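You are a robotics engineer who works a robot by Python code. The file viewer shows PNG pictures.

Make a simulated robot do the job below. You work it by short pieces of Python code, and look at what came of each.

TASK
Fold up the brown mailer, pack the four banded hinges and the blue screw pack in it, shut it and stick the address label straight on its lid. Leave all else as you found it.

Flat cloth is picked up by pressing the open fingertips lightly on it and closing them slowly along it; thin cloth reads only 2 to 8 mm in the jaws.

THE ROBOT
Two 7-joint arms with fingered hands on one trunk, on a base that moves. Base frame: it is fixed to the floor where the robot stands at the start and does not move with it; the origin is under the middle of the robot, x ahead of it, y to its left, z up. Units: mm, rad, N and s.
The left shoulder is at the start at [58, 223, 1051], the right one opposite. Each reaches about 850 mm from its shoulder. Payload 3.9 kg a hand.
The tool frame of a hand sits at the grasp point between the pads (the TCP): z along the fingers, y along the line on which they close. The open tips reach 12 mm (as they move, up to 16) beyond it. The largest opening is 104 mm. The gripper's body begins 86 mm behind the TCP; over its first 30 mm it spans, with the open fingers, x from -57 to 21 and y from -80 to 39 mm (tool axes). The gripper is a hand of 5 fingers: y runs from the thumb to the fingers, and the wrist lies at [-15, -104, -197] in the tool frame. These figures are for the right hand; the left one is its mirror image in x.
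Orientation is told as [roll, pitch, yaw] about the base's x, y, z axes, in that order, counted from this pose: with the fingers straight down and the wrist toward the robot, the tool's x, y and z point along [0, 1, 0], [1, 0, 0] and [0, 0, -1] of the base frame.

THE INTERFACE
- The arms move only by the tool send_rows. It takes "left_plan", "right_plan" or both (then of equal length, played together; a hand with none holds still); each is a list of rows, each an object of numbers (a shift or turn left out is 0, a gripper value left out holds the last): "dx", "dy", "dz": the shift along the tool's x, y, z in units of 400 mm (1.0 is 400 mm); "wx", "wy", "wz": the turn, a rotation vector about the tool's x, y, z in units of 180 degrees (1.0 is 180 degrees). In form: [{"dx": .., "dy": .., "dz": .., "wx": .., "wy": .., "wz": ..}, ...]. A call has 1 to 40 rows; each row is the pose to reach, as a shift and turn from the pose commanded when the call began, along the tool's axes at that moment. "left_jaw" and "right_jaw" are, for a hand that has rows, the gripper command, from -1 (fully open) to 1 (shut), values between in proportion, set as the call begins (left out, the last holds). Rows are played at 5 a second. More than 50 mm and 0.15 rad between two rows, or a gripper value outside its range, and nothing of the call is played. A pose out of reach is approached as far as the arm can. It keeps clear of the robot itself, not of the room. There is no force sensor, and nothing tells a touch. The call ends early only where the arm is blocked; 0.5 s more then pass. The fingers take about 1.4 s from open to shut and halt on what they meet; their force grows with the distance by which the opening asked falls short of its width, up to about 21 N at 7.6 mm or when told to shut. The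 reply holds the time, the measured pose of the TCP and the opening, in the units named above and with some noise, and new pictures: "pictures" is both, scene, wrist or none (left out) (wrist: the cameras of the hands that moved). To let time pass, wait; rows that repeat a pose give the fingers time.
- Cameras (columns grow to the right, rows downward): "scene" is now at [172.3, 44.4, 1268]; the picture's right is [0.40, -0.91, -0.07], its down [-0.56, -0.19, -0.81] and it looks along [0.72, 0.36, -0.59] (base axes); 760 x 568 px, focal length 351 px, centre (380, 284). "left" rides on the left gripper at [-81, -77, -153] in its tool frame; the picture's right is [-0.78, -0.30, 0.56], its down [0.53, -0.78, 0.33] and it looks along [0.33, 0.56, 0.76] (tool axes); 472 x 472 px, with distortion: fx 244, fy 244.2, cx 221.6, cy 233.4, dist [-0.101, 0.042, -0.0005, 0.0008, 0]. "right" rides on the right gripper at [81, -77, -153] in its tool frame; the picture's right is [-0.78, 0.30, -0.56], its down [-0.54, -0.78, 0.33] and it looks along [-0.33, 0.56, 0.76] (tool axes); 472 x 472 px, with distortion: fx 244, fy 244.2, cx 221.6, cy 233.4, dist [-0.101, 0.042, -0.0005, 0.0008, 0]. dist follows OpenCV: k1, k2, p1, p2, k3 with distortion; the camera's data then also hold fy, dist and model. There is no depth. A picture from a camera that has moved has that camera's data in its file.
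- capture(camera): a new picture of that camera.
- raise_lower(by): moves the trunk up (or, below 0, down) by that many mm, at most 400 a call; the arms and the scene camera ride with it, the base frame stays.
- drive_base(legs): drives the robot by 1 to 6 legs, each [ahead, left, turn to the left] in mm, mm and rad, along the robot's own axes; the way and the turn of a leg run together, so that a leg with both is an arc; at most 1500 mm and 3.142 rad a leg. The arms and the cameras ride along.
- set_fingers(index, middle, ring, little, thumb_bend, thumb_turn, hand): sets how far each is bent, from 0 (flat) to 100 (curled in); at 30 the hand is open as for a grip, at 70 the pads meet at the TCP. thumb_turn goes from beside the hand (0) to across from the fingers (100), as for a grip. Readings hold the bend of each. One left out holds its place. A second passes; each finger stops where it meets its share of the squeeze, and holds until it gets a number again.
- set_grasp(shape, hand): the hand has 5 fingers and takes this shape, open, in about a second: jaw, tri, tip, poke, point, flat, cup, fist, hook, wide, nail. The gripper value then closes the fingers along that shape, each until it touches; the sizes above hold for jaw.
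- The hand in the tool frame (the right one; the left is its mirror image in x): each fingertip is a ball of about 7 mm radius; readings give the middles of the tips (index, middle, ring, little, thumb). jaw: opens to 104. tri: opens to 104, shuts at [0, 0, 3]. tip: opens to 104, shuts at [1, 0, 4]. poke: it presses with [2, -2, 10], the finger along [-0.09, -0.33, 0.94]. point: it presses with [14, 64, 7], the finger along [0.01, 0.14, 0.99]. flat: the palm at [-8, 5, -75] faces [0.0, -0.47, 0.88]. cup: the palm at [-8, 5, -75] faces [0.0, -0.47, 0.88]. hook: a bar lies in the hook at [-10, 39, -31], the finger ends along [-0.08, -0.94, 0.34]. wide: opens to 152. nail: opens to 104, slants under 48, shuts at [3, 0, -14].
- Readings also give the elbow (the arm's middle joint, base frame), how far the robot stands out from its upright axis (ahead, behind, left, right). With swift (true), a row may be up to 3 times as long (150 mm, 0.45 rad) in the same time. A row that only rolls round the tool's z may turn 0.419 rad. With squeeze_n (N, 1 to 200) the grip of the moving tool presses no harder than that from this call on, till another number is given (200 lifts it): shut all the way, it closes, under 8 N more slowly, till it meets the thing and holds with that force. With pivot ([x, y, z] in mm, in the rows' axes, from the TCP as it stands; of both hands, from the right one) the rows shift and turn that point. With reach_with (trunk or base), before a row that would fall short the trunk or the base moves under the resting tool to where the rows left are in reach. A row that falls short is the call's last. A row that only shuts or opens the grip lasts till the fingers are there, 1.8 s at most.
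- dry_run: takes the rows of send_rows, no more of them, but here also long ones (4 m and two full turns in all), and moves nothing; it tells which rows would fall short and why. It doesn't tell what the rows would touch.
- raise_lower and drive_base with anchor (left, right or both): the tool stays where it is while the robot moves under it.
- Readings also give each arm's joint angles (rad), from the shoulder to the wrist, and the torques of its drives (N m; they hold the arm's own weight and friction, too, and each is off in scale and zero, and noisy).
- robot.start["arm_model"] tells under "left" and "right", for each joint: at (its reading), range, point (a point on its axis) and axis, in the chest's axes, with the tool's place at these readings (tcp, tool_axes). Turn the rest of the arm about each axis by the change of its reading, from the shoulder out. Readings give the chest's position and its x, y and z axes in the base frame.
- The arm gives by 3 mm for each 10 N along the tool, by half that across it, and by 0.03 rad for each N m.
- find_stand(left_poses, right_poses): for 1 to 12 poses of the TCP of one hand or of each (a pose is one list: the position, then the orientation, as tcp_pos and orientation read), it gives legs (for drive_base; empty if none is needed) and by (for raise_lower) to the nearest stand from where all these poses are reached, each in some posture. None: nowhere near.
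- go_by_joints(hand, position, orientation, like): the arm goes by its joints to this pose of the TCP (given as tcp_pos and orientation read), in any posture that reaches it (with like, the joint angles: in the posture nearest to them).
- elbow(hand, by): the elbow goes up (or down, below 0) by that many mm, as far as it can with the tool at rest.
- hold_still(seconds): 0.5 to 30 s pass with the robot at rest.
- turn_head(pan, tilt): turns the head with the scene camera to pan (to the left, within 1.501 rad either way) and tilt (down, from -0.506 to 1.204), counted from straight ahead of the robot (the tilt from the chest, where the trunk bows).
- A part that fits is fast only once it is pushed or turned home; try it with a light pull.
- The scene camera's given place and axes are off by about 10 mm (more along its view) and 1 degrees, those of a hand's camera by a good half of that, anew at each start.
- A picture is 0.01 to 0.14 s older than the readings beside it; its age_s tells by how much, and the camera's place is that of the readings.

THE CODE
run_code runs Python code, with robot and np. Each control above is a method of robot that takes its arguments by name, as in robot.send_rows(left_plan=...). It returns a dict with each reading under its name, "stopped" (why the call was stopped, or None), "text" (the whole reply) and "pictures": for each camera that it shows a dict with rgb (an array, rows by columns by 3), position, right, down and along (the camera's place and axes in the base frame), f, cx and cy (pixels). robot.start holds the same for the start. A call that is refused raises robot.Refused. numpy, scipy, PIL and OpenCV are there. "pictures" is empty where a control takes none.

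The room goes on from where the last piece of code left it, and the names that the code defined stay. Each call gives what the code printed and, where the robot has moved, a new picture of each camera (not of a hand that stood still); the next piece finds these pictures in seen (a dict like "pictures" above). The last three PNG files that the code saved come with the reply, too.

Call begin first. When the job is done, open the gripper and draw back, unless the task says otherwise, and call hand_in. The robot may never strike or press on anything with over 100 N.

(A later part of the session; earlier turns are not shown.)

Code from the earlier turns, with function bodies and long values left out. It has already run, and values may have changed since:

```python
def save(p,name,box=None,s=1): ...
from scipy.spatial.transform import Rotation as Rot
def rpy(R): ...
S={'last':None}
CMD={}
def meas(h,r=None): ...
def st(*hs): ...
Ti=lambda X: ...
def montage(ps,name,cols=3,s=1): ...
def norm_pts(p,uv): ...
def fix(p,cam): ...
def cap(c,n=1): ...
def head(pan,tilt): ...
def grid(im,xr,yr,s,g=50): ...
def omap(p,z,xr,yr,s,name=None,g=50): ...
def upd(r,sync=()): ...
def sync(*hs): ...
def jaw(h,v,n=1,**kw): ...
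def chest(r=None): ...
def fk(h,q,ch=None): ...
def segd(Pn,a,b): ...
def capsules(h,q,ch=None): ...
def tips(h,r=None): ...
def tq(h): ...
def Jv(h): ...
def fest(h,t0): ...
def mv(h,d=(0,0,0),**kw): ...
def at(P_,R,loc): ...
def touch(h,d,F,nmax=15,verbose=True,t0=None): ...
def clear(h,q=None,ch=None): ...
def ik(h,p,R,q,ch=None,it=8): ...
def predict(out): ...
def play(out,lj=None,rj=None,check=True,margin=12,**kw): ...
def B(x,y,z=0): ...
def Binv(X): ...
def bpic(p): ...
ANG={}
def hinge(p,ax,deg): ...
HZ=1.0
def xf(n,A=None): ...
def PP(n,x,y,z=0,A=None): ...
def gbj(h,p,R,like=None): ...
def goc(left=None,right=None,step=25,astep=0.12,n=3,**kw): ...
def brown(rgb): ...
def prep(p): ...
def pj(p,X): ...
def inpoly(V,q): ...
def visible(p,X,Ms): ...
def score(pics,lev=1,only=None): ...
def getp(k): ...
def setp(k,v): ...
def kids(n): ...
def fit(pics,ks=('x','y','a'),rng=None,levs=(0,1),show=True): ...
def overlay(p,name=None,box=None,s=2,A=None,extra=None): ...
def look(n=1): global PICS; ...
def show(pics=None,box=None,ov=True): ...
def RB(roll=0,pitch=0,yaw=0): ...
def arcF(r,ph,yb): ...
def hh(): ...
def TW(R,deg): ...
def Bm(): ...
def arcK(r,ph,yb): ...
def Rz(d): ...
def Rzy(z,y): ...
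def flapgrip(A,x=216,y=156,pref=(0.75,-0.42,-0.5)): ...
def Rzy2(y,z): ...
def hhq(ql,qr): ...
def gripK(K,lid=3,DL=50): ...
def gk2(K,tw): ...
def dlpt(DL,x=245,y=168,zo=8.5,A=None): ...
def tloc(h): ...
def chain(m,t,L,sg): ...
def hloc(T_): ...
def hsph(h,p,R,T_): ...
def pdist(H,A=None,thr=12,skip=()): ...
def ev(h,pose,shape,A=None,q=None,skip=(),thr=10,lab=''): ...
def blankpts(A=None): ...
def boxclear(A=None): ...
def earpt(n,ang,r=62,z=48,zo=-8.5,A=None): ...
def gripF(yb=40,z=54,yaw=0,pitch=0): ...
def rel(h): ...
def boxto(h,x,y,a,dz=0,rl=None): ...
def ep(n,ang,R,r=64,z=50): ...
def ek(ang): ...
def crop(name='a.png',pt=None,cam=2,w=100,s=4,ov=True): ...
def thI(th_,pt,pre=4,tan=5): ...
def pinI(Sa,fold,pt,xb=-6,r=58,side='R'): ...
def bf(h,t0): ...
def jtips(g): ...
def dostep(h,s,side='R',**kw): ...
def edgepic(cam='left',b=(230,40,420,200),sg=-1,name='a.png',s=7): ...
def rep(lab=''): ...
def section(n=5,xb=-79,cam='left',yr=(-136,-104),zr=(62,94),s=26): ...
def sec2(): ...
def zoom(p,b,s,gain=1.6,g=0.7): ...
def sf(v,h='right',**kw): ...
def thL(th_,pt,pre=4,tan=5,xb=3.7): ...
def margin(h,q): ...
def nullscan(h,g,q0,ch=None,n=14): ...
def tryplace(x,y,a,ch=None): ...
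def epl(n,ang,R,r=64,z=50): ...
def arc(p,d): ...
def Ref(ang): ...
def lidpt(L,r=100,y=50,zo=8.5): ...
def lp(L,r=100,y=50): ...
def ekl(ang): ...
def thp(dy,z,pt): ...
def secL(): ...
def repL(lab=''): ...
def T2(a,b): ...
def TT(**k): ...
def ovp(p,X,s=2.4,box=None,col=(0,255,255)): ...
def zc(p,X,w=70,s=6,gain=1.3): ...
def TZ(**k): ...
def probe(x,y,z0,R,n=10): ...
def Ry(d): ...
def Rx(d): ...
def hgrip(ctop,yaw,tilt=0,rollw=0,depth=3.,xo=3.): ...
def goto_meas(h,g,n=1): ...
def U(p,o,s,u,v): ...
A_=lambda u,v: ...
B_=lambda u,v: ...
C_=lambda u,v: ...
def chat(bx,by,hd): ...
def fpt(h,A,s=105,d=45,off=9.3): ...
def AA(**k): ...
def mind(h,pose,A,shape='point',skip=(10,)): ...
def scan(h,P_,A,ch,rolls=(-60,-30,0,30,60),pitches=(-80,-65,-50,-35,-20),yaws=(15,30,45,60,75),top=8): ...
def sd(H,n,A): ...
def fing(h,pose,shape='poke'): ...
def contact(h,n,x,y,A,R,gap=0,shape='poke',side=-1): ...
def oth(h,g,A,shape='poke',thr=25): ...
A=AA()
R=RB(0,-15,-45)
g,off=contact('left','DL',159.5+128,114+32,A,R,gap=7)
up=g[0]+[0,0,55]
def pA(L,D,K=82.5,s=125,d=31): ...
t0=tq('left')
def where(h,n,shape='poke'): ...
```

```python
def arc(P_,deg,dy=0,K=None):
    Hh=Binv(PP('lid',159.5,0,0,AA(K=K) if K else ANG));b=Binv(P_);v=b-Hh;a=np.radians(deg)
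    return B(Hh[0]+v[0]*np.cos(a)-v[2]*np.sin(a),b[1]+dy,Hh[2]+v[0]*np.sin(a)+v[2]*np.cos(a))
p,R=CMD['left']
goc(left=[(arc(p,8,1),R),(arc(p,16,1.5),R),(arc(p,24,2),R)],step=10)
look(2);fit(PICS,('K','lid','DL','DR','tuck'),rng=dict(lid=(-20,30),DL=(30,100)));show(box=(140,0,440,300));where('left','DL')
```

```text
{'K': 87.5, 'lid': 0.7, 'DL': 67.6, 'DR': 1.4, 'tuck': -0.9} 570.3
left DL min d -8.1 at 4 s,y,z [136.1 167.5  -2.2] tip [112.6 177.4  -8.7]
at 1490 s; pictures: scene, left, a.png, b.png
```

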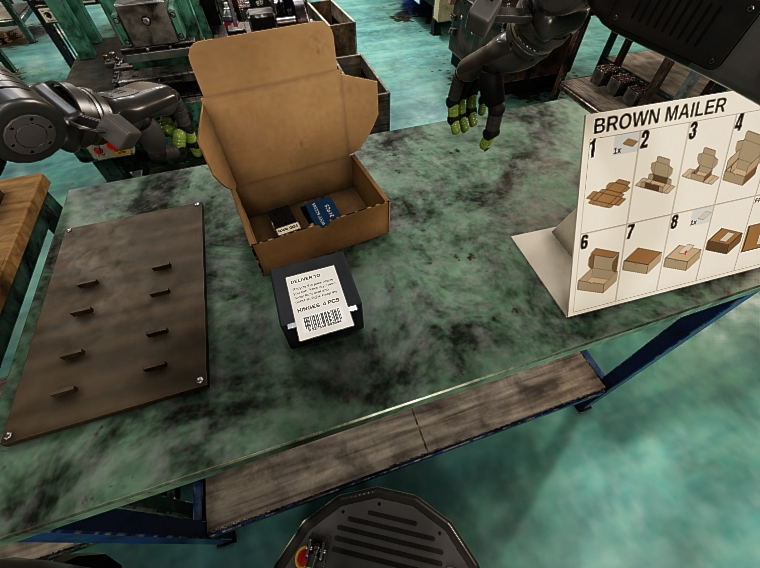

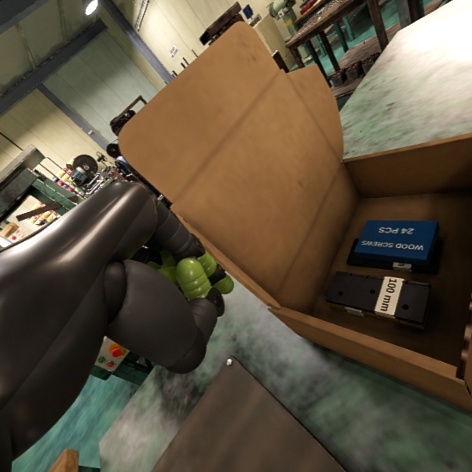

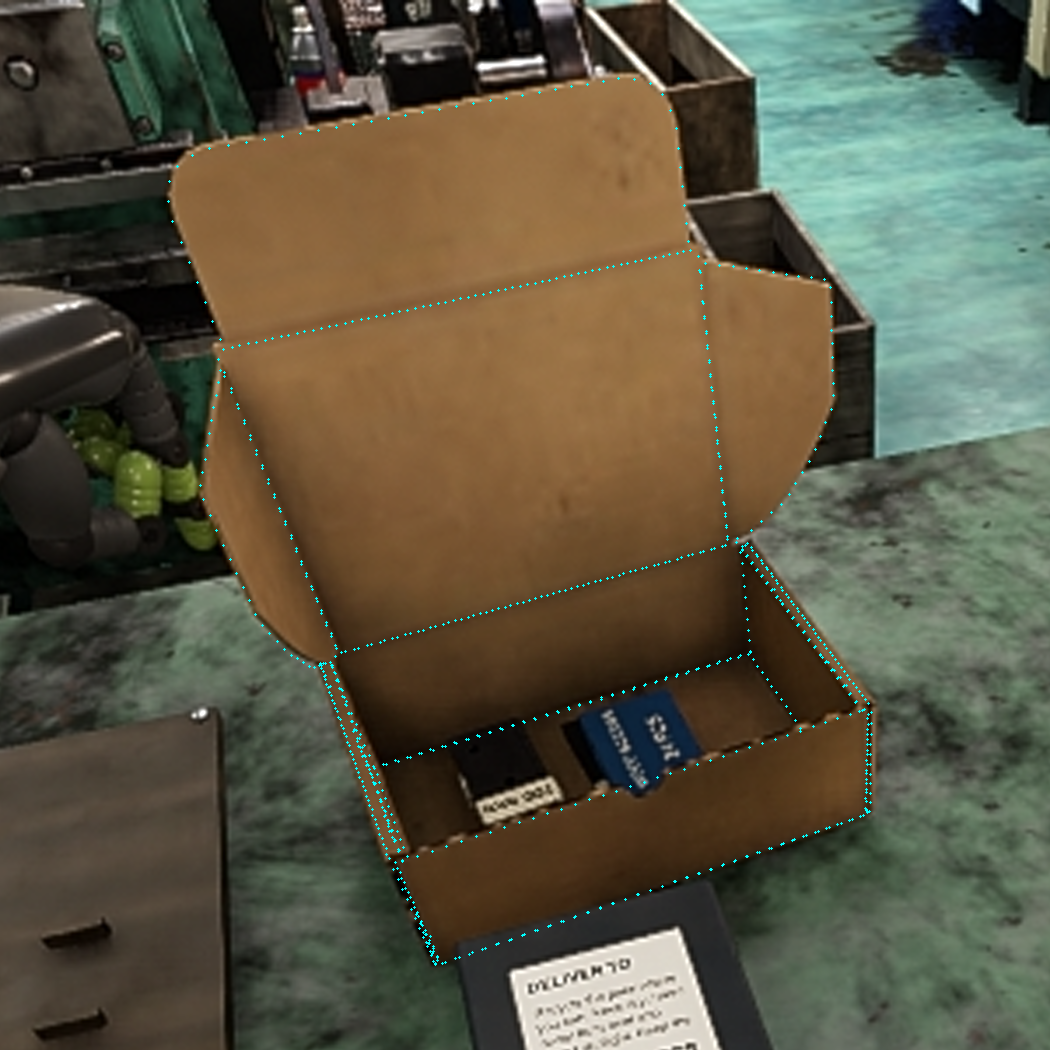

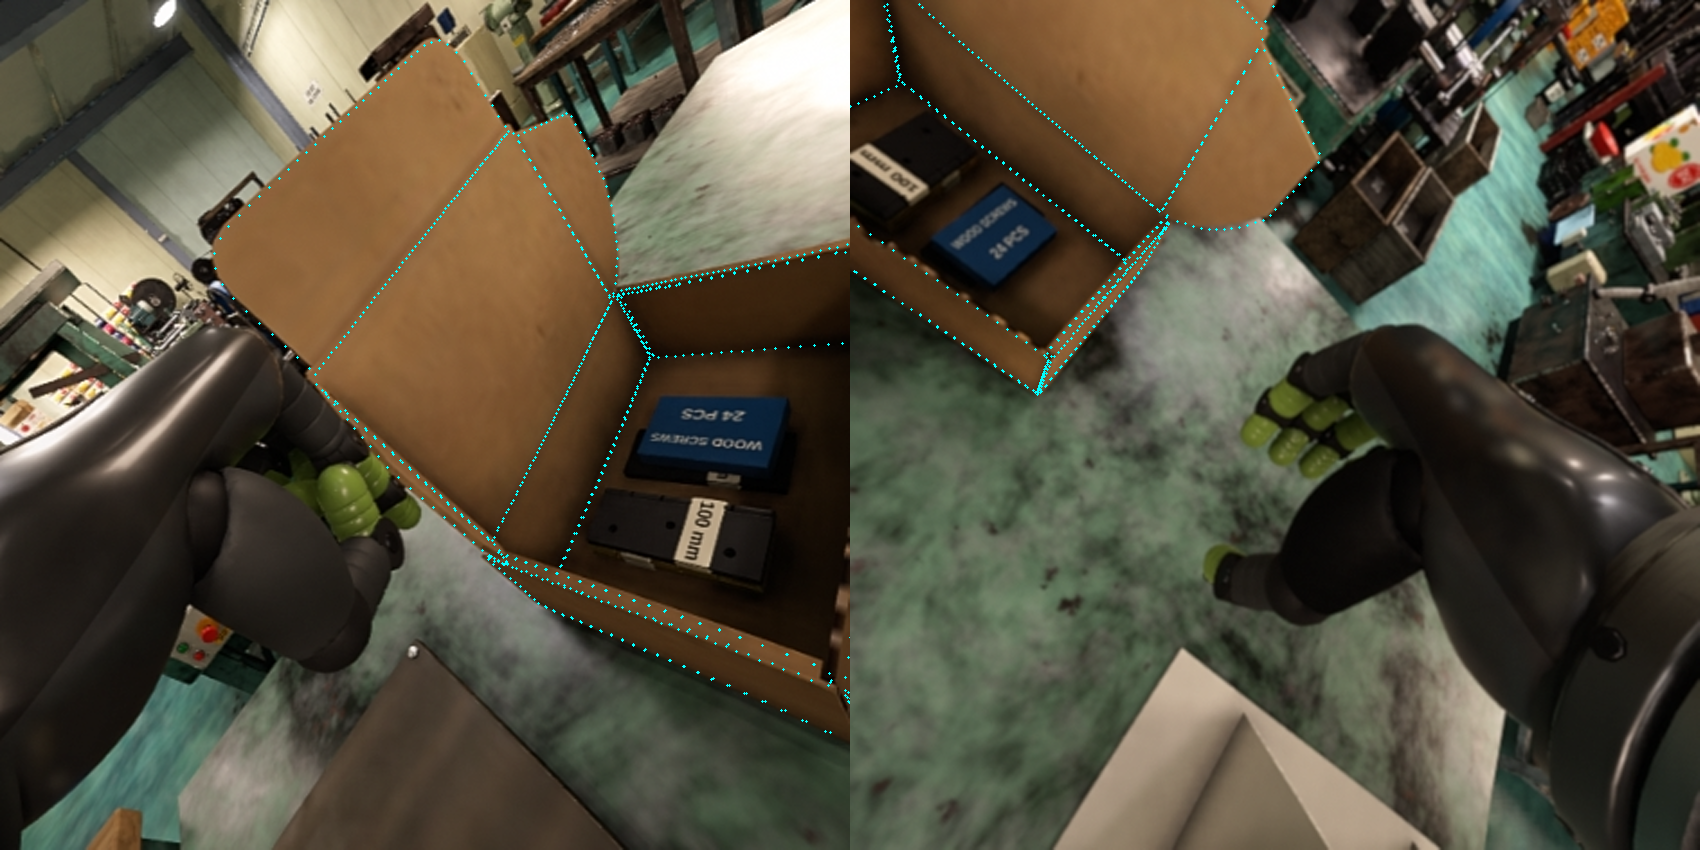

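```python
p,R=CMD['left']
goc(left=[(arc(p,-12,8),R),(arc(p,-24,16),R),(arc(p,-34,30),R),(arc(p,-34,65),R),((760,190,1010),R)],step=14)
look(2);fit(PICS,('x','y','a','K','lid','DL','DR','tuck'),rng=dict(lid=(-45,0),DL=(20,70)));show(box=(140,0,440,300))
q0=S['last']['left_joint angles']
for ro,pi,ya in [(90,-90,90),(90,-70,90),(120,-85,90),(90,-80,75),(60,-70,90),(120,-70,90),(90,-90,105)]:
    q=q0;print(ro,pi,ya)
    for L in (ANG['lid'],0,30):
        A=AA(lid=L,K=85);R=RB(0,pi,-ya)@Rz(-ro);g,off=contact('left','lid',159.5+125,96,A,R,shape='point');q,e=ik('left',*g,q,it=60)
        print('   ',round(L),g[0].round(),off,round(e,3),q.round(1),clear('left',q),oth('left',g,A,'point'))
```

```text
{'x': 670.9, 'y': -92.0, 'a': 7.1, 'K': 88.4, 'lid': -13.8, 'DL': 45.0, 'DR': 1.1, 'tuck': -0.7} 517.2
90 -90 90
    -14 [733.  13. 979.] 9.0 0.0 [ 0.6  1.1 -0.5  1.6  2.5 -0.   0.3] [566 160  67] ({'lid': (14, 0), 'DL': (-11, 2)}, {'lid': (0, 10), 'DL': (1, 0)})
    0 [704.   9. 987.] 9.0 0.0 [ 0.5  1.2 -0.5  1.8  2.5  0.1  0.3] [550 146  80] ({'lid': (14, 0), 'DL': (-9, 3)}, {'lid': (0, 10), 'DL': (1, 0)})
    30 [641.   1. 981.] 9.5 0.001 [ 0.2  1.3 -0.3  2.   2.4  0.2  0.3] [523 113  84] ({'lid': (11, 14), 'tuck': (18, 14), 'DL': (-11, 1)}, {'lid': (1, 0), 'DL': (1, 0)})
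90 -70 90
    -14 [734.  17. 979.] 11.0 0.0 [ 0.9  1.3 -0.8  1.7  1.2 -0.3  1.5] [568 187 106] ({'lid': (12, 0), 'DL': (-11, 1)}, {'lid': (1, 0), 'tuck': (21, 0), 'DL': (1, 0)})
    0 [704.  14. 988.] 9.5 0.0 [ 0.8  1.3 -0.7  1.8  1.  -0.3  1.8] [551 176 104] ({'lid': (12, 0), 'tuck': (25, 0), 'DL': (-10, 2)}, {'lid': (1, 10), 'tuck': (20, 0), 'DL': (1, 0)})
    30 [640.   6. 981.] 9.0 0.0 [ 0.5  1.4 -0.5  2.1  0.5 -0.4  2.3] [523 136 110] ({'lid': (7, 14), 'tuck': (10, 14), 'DL': (-8, 3)}, {'lid': (1, 10), 'tuck': (21, 0), 'DL': (3, 0)})
120 -85 90
    -14 [ 735.   11. 1012.] 9.5 0.0 [ 1.   1.3 -0.8  1.7  1.4 -0.5  1.9] [556 204 108] ({'lid': (13, 0), 'tuck': (23, 14), 'DL': (-12, 1)}, {'lid': (1, 0), 'DL': (1, 0)})
    0 [ 706.    8. 1020.] 9.5 0.0 [ 0.9  1.3 -0.8  1.8  1.3 -0.5  2. ] [541 186 105] ({'lid': (10, 14), 'tuck': (16, 14), 'DL': (-11, 1)}, {'lid': (1, 0), 'DL': (1, 0)})
    30 [ 642.   -0. 1014.] 9.5 0.0 [ 0.8  1.5 -0.7  2.   1.  -0.5  2.5] [513 137 112] ({'lid': (0, 14), 'tuck': (4, 14), 'DL': (-4, 2)}, {'lid': (1, 0), 'DL': (1, 0)})
90 -80 75
    -14 [742.  -0. 977.] 15.5 0.0 [ 0.5  0.9 -0.3  1.8  0.3 -0.5  2.1] [534 131  35] ({'lid': (10, 0), 'DL': (-17, 5)}, {'lid': (0, 0), 'DL': (0, 0)})
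    0 [714.  -4. 987.] 15.5 0.0 [ 0.4  0.9 -0.2  1.9  0.3 -0.6  2.2] [523 122  32] ({'lid': (10, 0), 'DL': (-18, 5)}, {'lid': (1, 0), 'tuck': (25, 0), 'DL': (1, 0)})
    30 [647. -12. 982.] 13.5 0.001 [ 0.3  0.9 -0.1  2.2  0.2 -0.8  2.2] [500  99  18] ({'lid': (8, 14), 'tuck': (11, 14), 'DL': (-11, 5)}, {'lid': (1, 0), 'tuck': (21, 0), 'DL': (1, 0)})
60 -70 90
    -14 [748.  29. 951.] 10.5 0.0 [ 0.6  1.1 -0.4  1.4  2.6 -0.3 -0.5] [587 196  57] ({'lid': (12, 14), 'DL': (-12, 4)}, {'lid': (1, 0), 'tuck': (20, 0), 'DL': (1, 0)})
    0 [718.  26. 960.] 9.0 0.0 [ 0.5  1.1 -0.3  1.6  2.6 -0.2 -0.5] [574 178  60] ({'lid': (13, 0), 'DL': (-9, 1)}, {'lid': (0, 10), 'tuck': (20, 0), 'DL': (1, 0)})
    30 [654.  18. 954.] 9.0 0.002 [ 0.1  1.2 -0.1  1.9  2.6 -0.1 -0.5] [546 141  57] ({'lid': (13, 14), 'tuck': (25, 14), 'DL': (-8, 1)}, {'lid': (1, 10), 'tuck': (22, 0), 'DL': (4, 0)})
120 -70 90
    -14 [ 738.    7. 1010.] 12.0 0.0 [ 1.1  1.2 -0.7  1.6  1.3 -0.9  1.9] [551 216 121] ({'lid': (11, 0), 'tuck': (18, 14), 'DL': (-9, 5)}, {'lid': (1, 0), 'tuck': (20, 0), 'DL': (1, 0)})
    0 [ 708.    3. 1019.] 10.5 0.0 [ 1.   1.2 -0.7  1.8  1.2 -0.9  2. ] [535 198 113] ({'lid': (8, 14), 'tuck': (11, 14), 'DL': (-8, 1)}, {'lid': (1, 0), 'tuck': (19, 0), 'DL': (1, 0)})
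    30 [ 642.   -5. 1012.] 8.5 0.0 [ 1.   1.3 -0.7  2.   1.1 -0.9  2.2] [506 150 105] ({'lid': (-5, 14), 'tuck': (-3, 14), 'DL': (0, 14)}, {'lid': (0, 10), 'tuck': (19, 0), 'DL': (2, 0)})
90 -90 105
    -14 [733.  29. 979.] 9.0 0.0 [ 0.6  1.1 -0.4  1.3  2.6 -0.5  0.1] [590 209  67] ({'lid': (13, 14), 'DL': (-12, 4)}, {'lid': (1, 10), 'DL': (5, 0)})
    0 [704.  25. 987.] 9.0 0.0 [ 0.5  1.1 -0.4  1.5  2.7 -0.5  0.1] [574 193  69] ({'lid': (13, 14), 'DL': (-10, 4)}, {'lid': (1, 10), 'DL': (5, 0)})
    30 [640.  17. 980.] 9.0 0.0 [ 0.2  1.2 -0.2  1.8  2.8 -0.3 -0. ] [545 140  68] ({'lid': (11, 14), 'tuck': (22, 14), 'DL': (-9, 3)}, {'lid': (1, 10), 'DL': (5, 0)})
at 1495 s; pictures: scene, left, a.png, b.png
```

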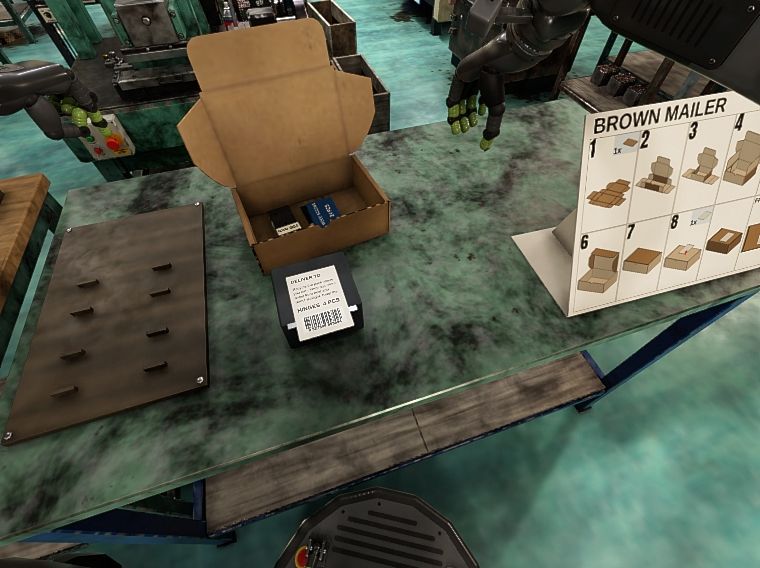

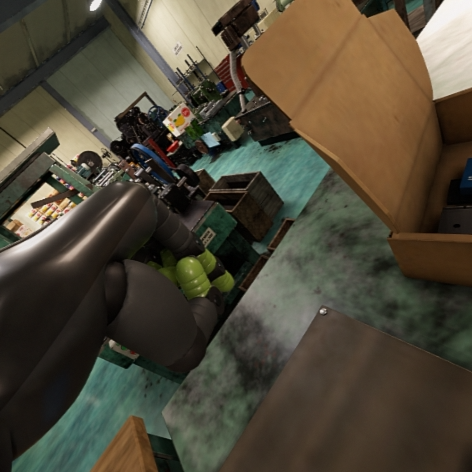

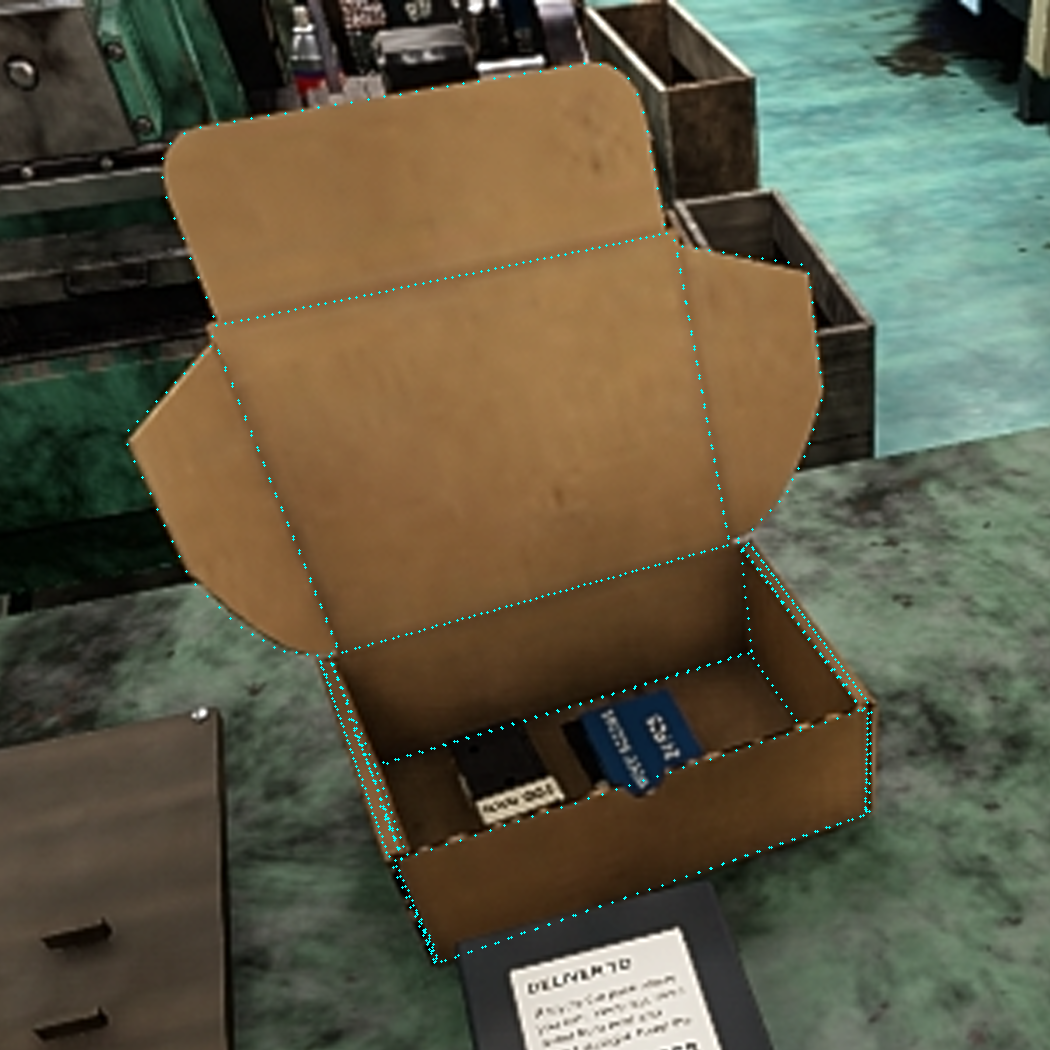

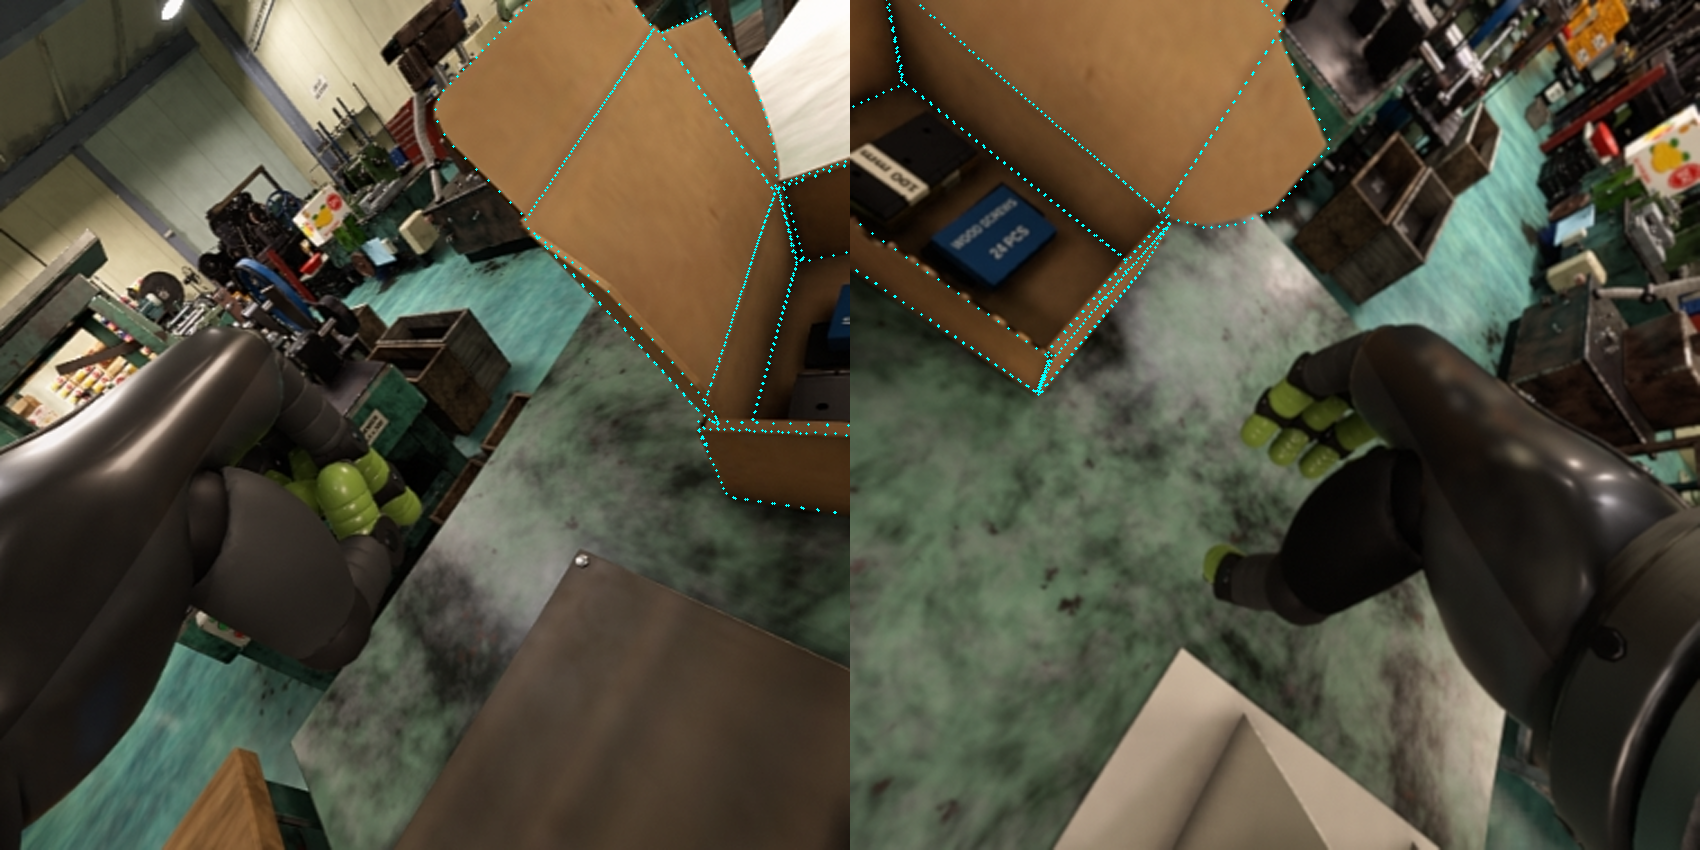

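```python
def sweep(h,yb,s=105,w=34,gap=3,tilt=15,A=None,yawx=0):
    A=A or ANG;sg=1 if h=='left' else -1;M=xf('lid',A);es,ey,en=M[:3,0],M[:3,1],M[:3,2]
    z=-sg*ey*np.cos(np.radians(tilt))-es*np.sin(np.radians(tilt));y=-en;x=np.cross(y,z);R=np.c_[x,y,z]
    R=Rot.from_rotvec(es*np.radians(sg*yawx)).as_matrix()@R
    T_=jtips(1-w/52);th_=T_[4]*[-sg,1,1];n=(T_[0][1]-T_[4][1])-8.3-gap
    return at(PP('lid',159.5+s,sg*yb,n,A),R,th_),T_,n
q=S['last']['left_joint angles']
for yb,D in [(200,45),(165,45),(140,65),(123,90),(105,118),(92,135),(82,145)]:
    g,T_,n=sweep('left',yb);q,e=ik('left',*g,q,it=60);H=hsph('left',*g,T_)
    print(yb,g[0].round(),round(n),round(e,3),q.round(1),clear('left',q),pdist(H[H[:,4]%10!=4],AA(DL=D),20),pdist(H[H[:,4]%10==4],AA(DL=D),20))
print(rpy(g[1]))
```

```text
200 [744. 121. 983.] 38 0.0 [ 0.8  1.4 -0.7  1.5  2.2 -0.5  0.8] [622 272  83] {} {}
165 [749.  87. 983.] 38 0.0 [ 0.9  1.4 -0.7  1.5  2.  -0.5  1. ] [622 253  94] {} {'DL': (1, 14)}
140 [752.  62. 983.] 38 0.0 [ 0.9  1.3 -0.8  1.5  1.9 -0.4  1.1] [617 238 101] {'lid': (18, 10), 'DL': (18, 10)} {'DL': (-1, 14)}
123 [754.  45. 983.] 38 0.0 [ 1.   1.3 -0.8  1.5  1.8 -0.5  1.2] [603 228 105] {'lid': (5, 10), 'DL': (5, 10)} {'DL': (1, 14)}
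105 [756.  27. 983.] 38 0.0 [ 1.   1.2 -0.9  1.5  1.7 -0.5  1.3] [588 217 110] {'lid': (3, 10), 'DL': (4, 12)} {'DL': (1, 14)}
92 [758.  14. 983.] 38 0.002 [ 1.   1.2 -0.9  1.5  1.6 -0.5  1.4] [577 211 114] {'lid': (3, 10), 'DL': (5, 13)} {'DL': (3, 14)}
82 [759.   4. 983.] 38 0.001 [ 1.1  1.2 -0.9  1.5  1.6 -0.5  1.4] [569 206 117] {'lid': (3, 11), 'DL': (5, 13)} {'DL': (4, 14)}
[-75.     15.388   7.12 ]
at 1495 s; pictures: none, as the robot has not moved
```

```python
g=sweep('left',260)[0]
goc(left=[((730,215,1020),None),(g[0]+[0,10,20],g[1])],step=20,astep=0.12)
upd(robot.set_grasp(shape='jaw',hand='left'),());print(jaw('left',1-34/52,3),S['last']['left_fingertips'])
goc(left=[sweep('left',200)[0],sweep('left',172)[0]],step=15)
look(1);show(box=(120,0,440,300));st('left')
```

```text
35.1 [[-5.8, 24.3, 3.7], [10.6, 23.4, 4.1], [27.5, 25.9, -0.1], [43.3, 26.6, -11.9], [-0.3, -25.2, 3.0]]
left: p=[748.9  94.1 983.7] rpy=[-74.9  15.4   7. ] err=[0.9 0.5 1. ] rot=[ 0.1 -0.  -0.1] w=35.3 elbow=[ 367.  424. 1064.]
    q [1.014, 1.419, -0.935, 1.511, 2.129, -0.422, 0.929] bend [57.0, 57.0, 57.0, 57.0, 56.0, 100.0]
  t 1507.5 base (array([10.476,  3.527]), -0.523) chest [  16.    0. 1097.] [-214.0, 177.0]
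at 1507 s; pictures: scene, left, a.png, b.png
```

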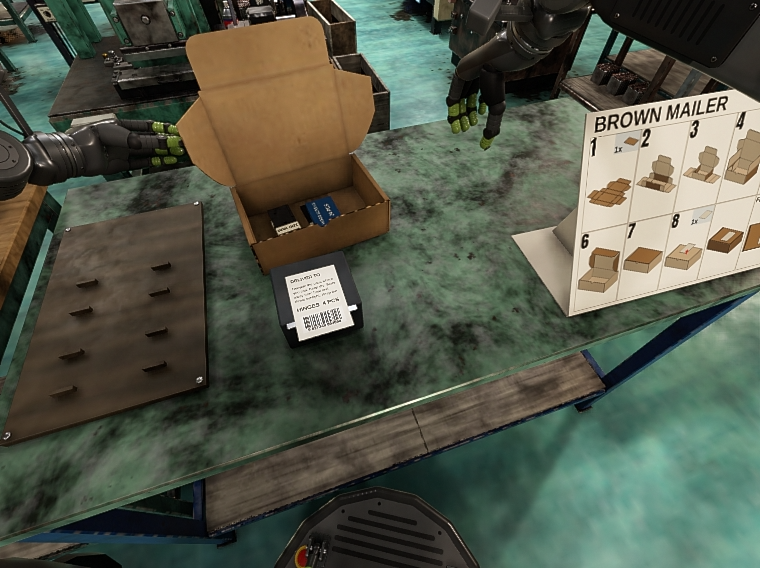

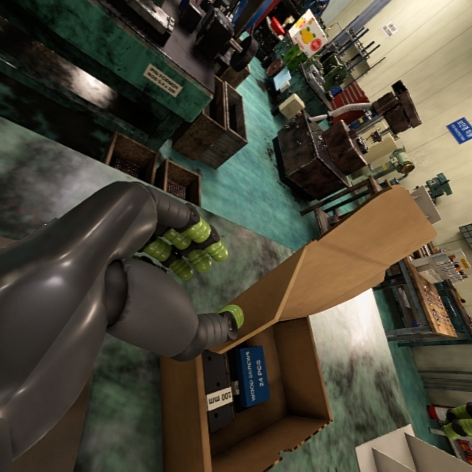

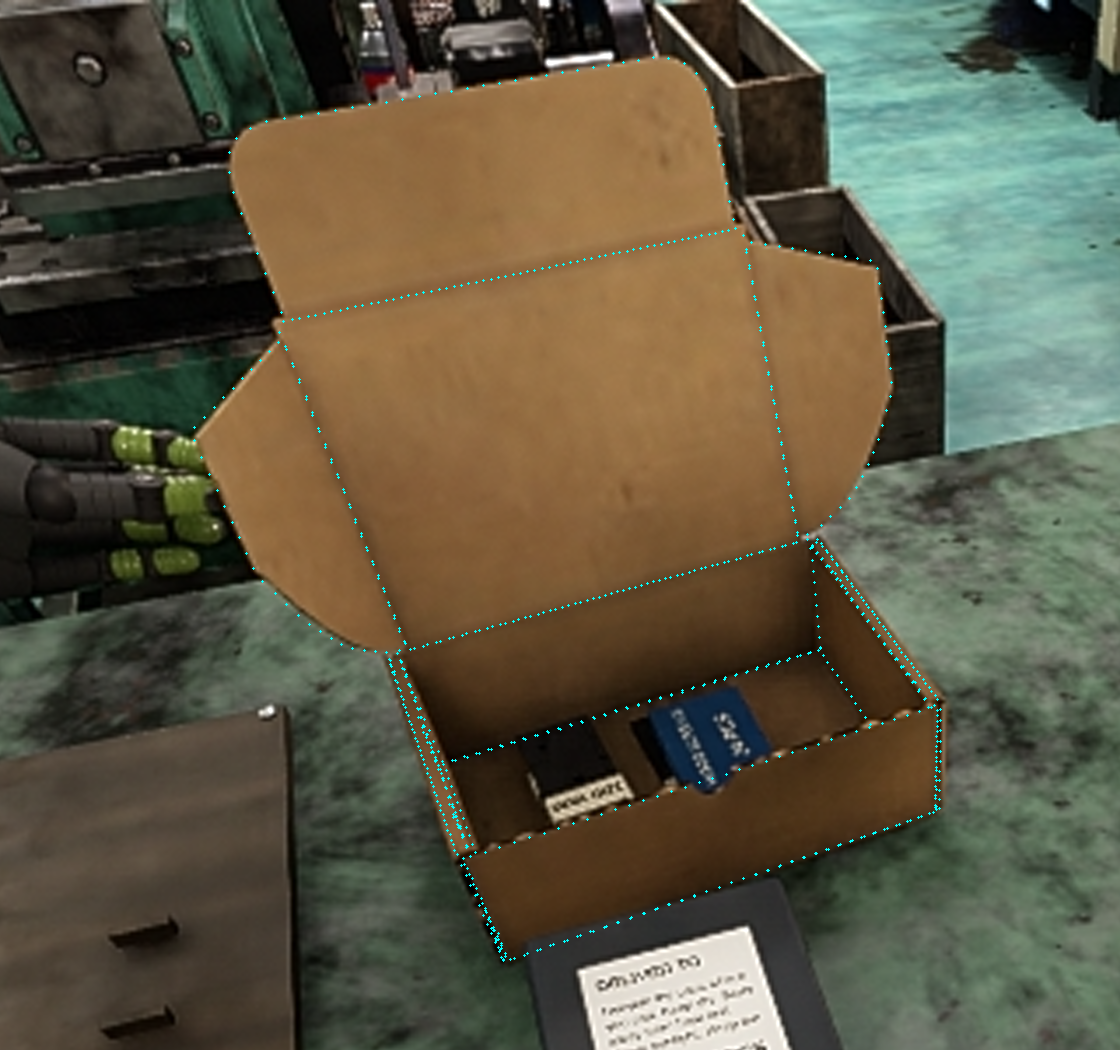

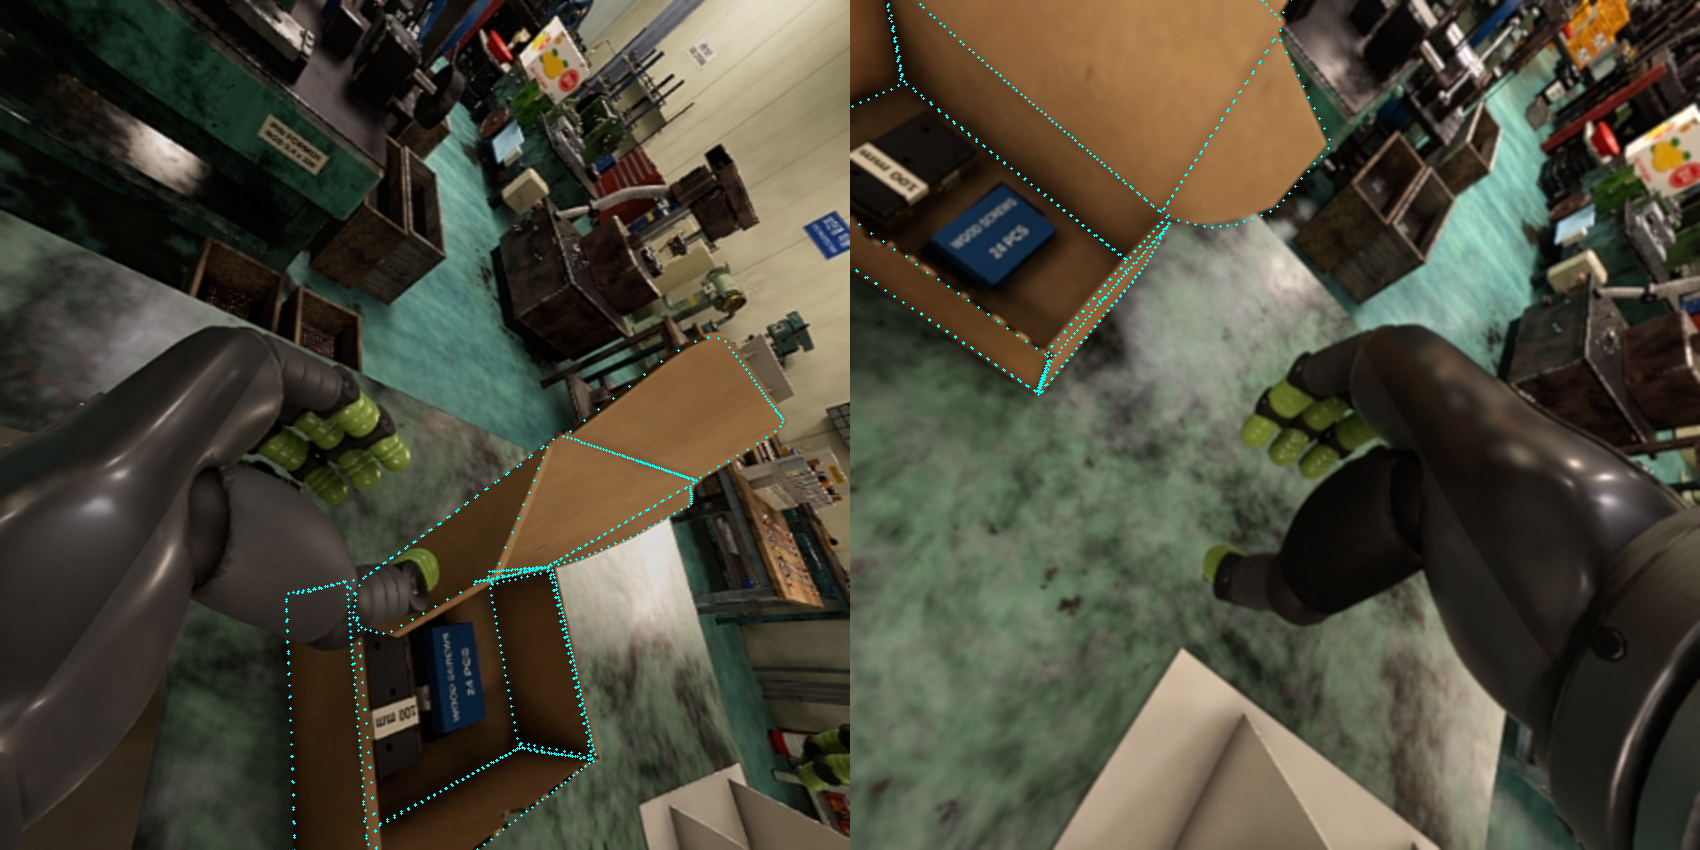

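```python
A0=dict(ANG)
goc(left=[sweep('left',168,gap=10,A=A0)[0],sweep('left',145,gap=8,A=A0)[0],sweep('left',123,gap=3,A=A0)[0]],step=8)
look(1);fit(PICS,('K','lid','DL'),rng=dict(lid=(-30,10),DL=(50,120)));show(box=(120,0,440,300))
print(((np.linalg.inv(xf('lid'))@np.c_[tips('left'),np.ones(5)].T).T[:,:3]-[159.5,0,HZ]).round(1))
```

```text
{'K': 87.5, 'lid': -12.6, 'DL': 95.0} 486.1
[[110.1 119.3 -12. ]
 [ 94.1 123.2 -11.1]
 [ 78.9 131.7 -13.5]
 [ 66.8 147.2 -14.2]
 [105.1 122.6  37.7]]
at 1511 s; pictures: scene, left, a.png, b.png
```

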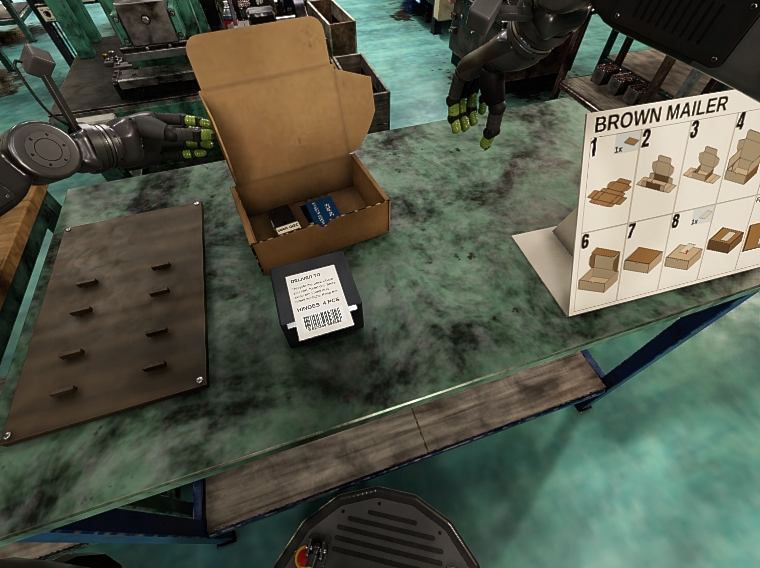

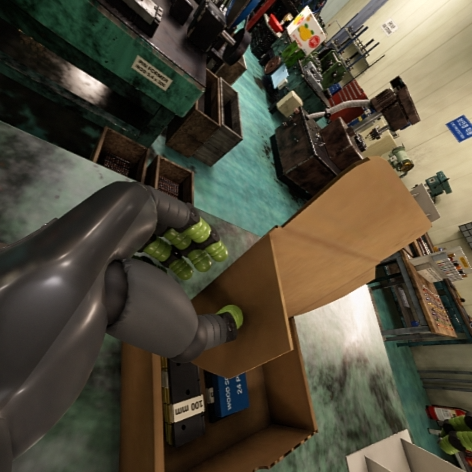

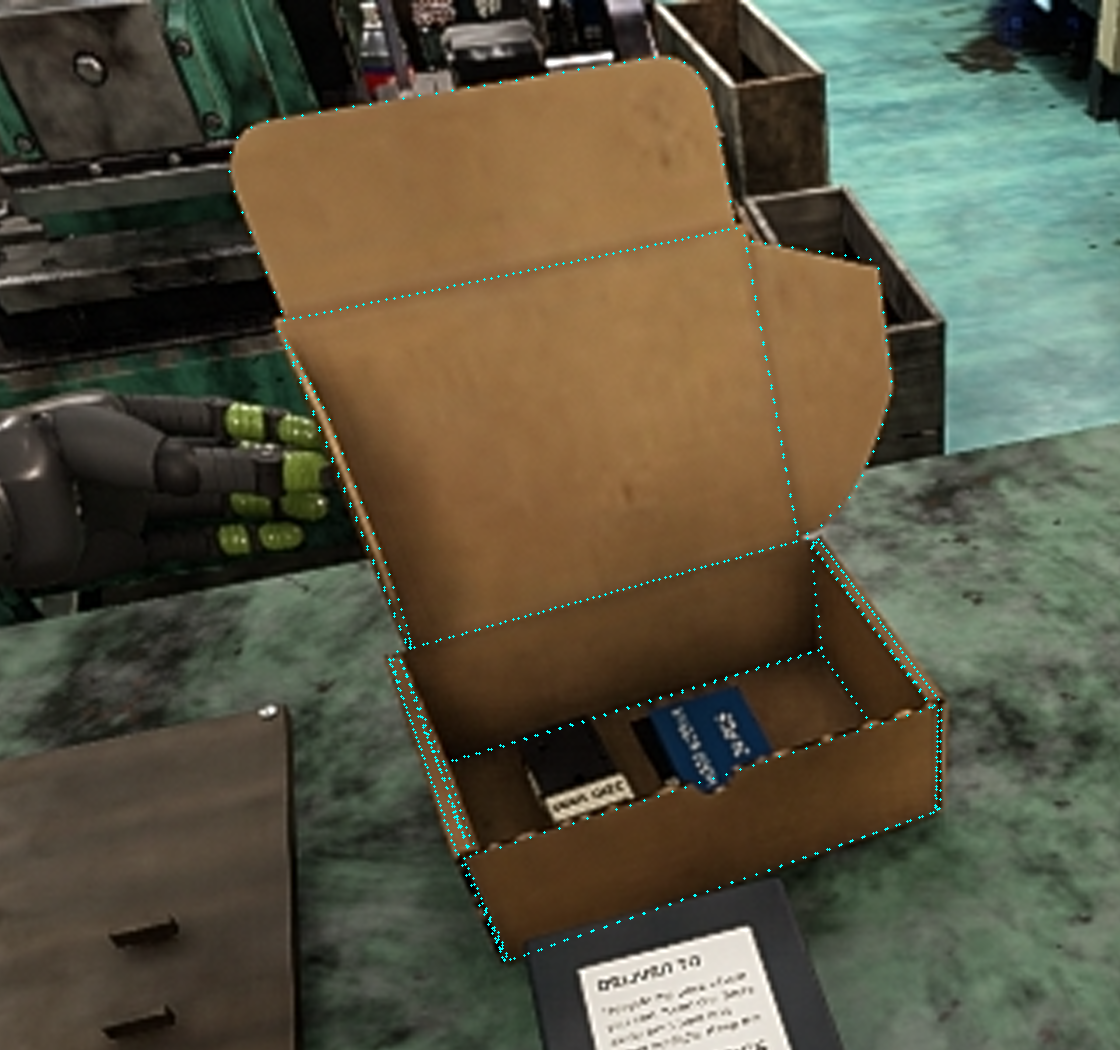

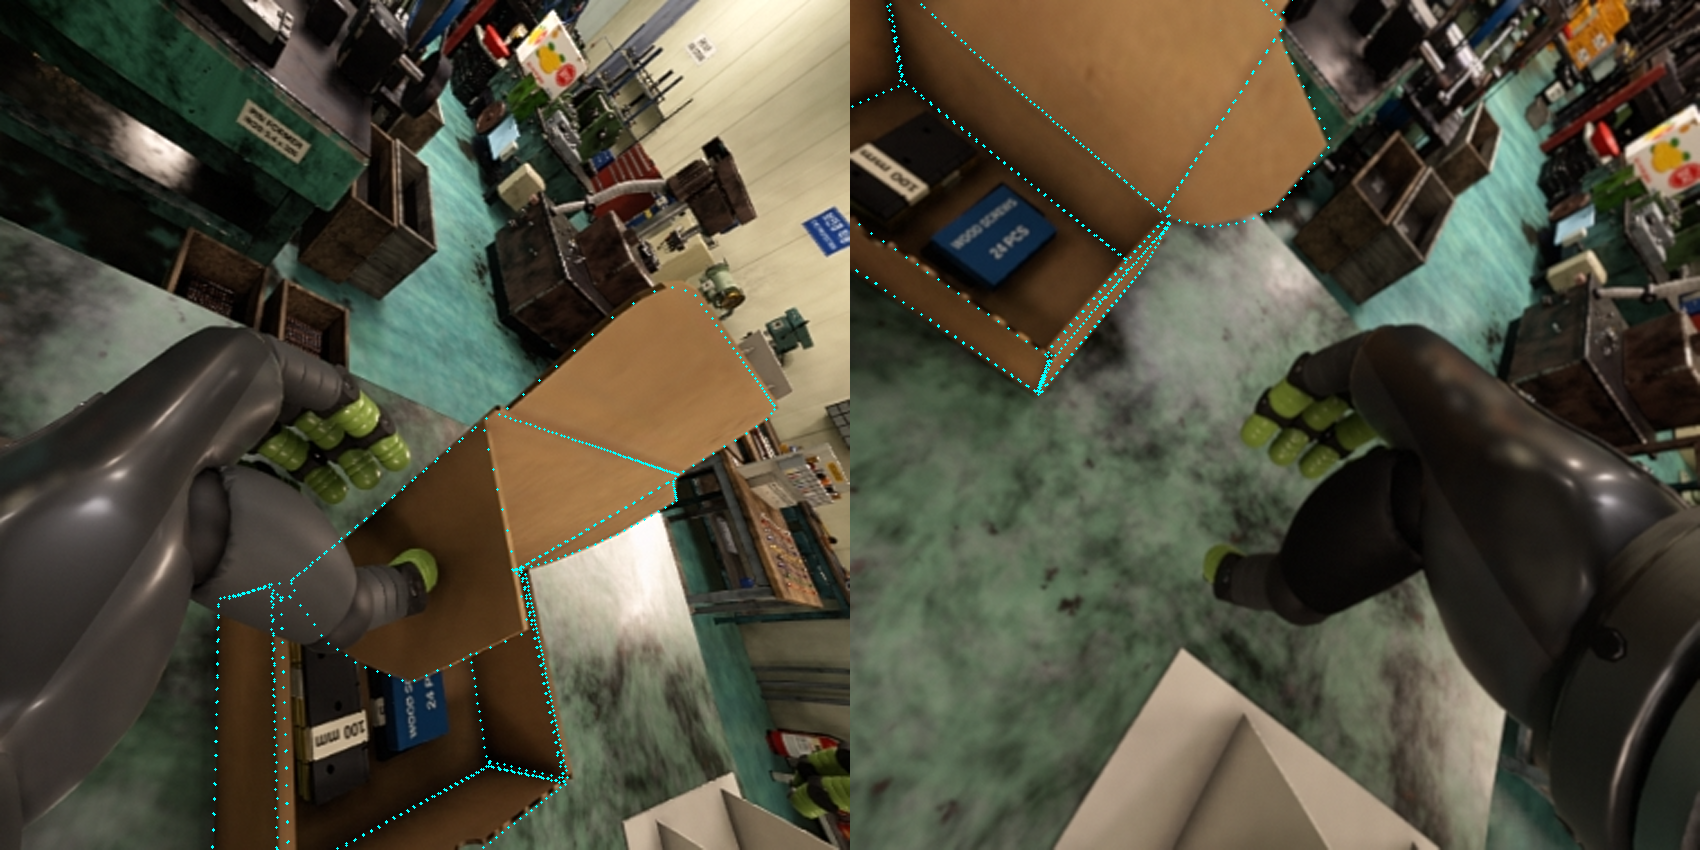

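```python
goc(left=[sweep('left',103,gap=3,A=A0)[0]],step=8)
look(1);fit(PICS,('K','lid','DL'),rng=dict(DL=(100,150)));show(box=(120,0,440,300))
goc(left=[sweep('left',150,gap=3,A=A0)[0]],step=12);upd(robot.hold_still(seconds=1))
look(1);fit(PICS,('K','lid','DL'),rng=dict(DL=(50,120)));save(overlay(PICS[1],None,None,1.8),'c.png')
```

```text
{'K': 88.5, 'lid': -15.0, 'DL': 117.6} 483.2
{'K': 88.5, 'lid': -16.3, 'DL': 74.5} 486.3
at 1514 s; pictures: scene, left, a.png, b.png, c.png
```

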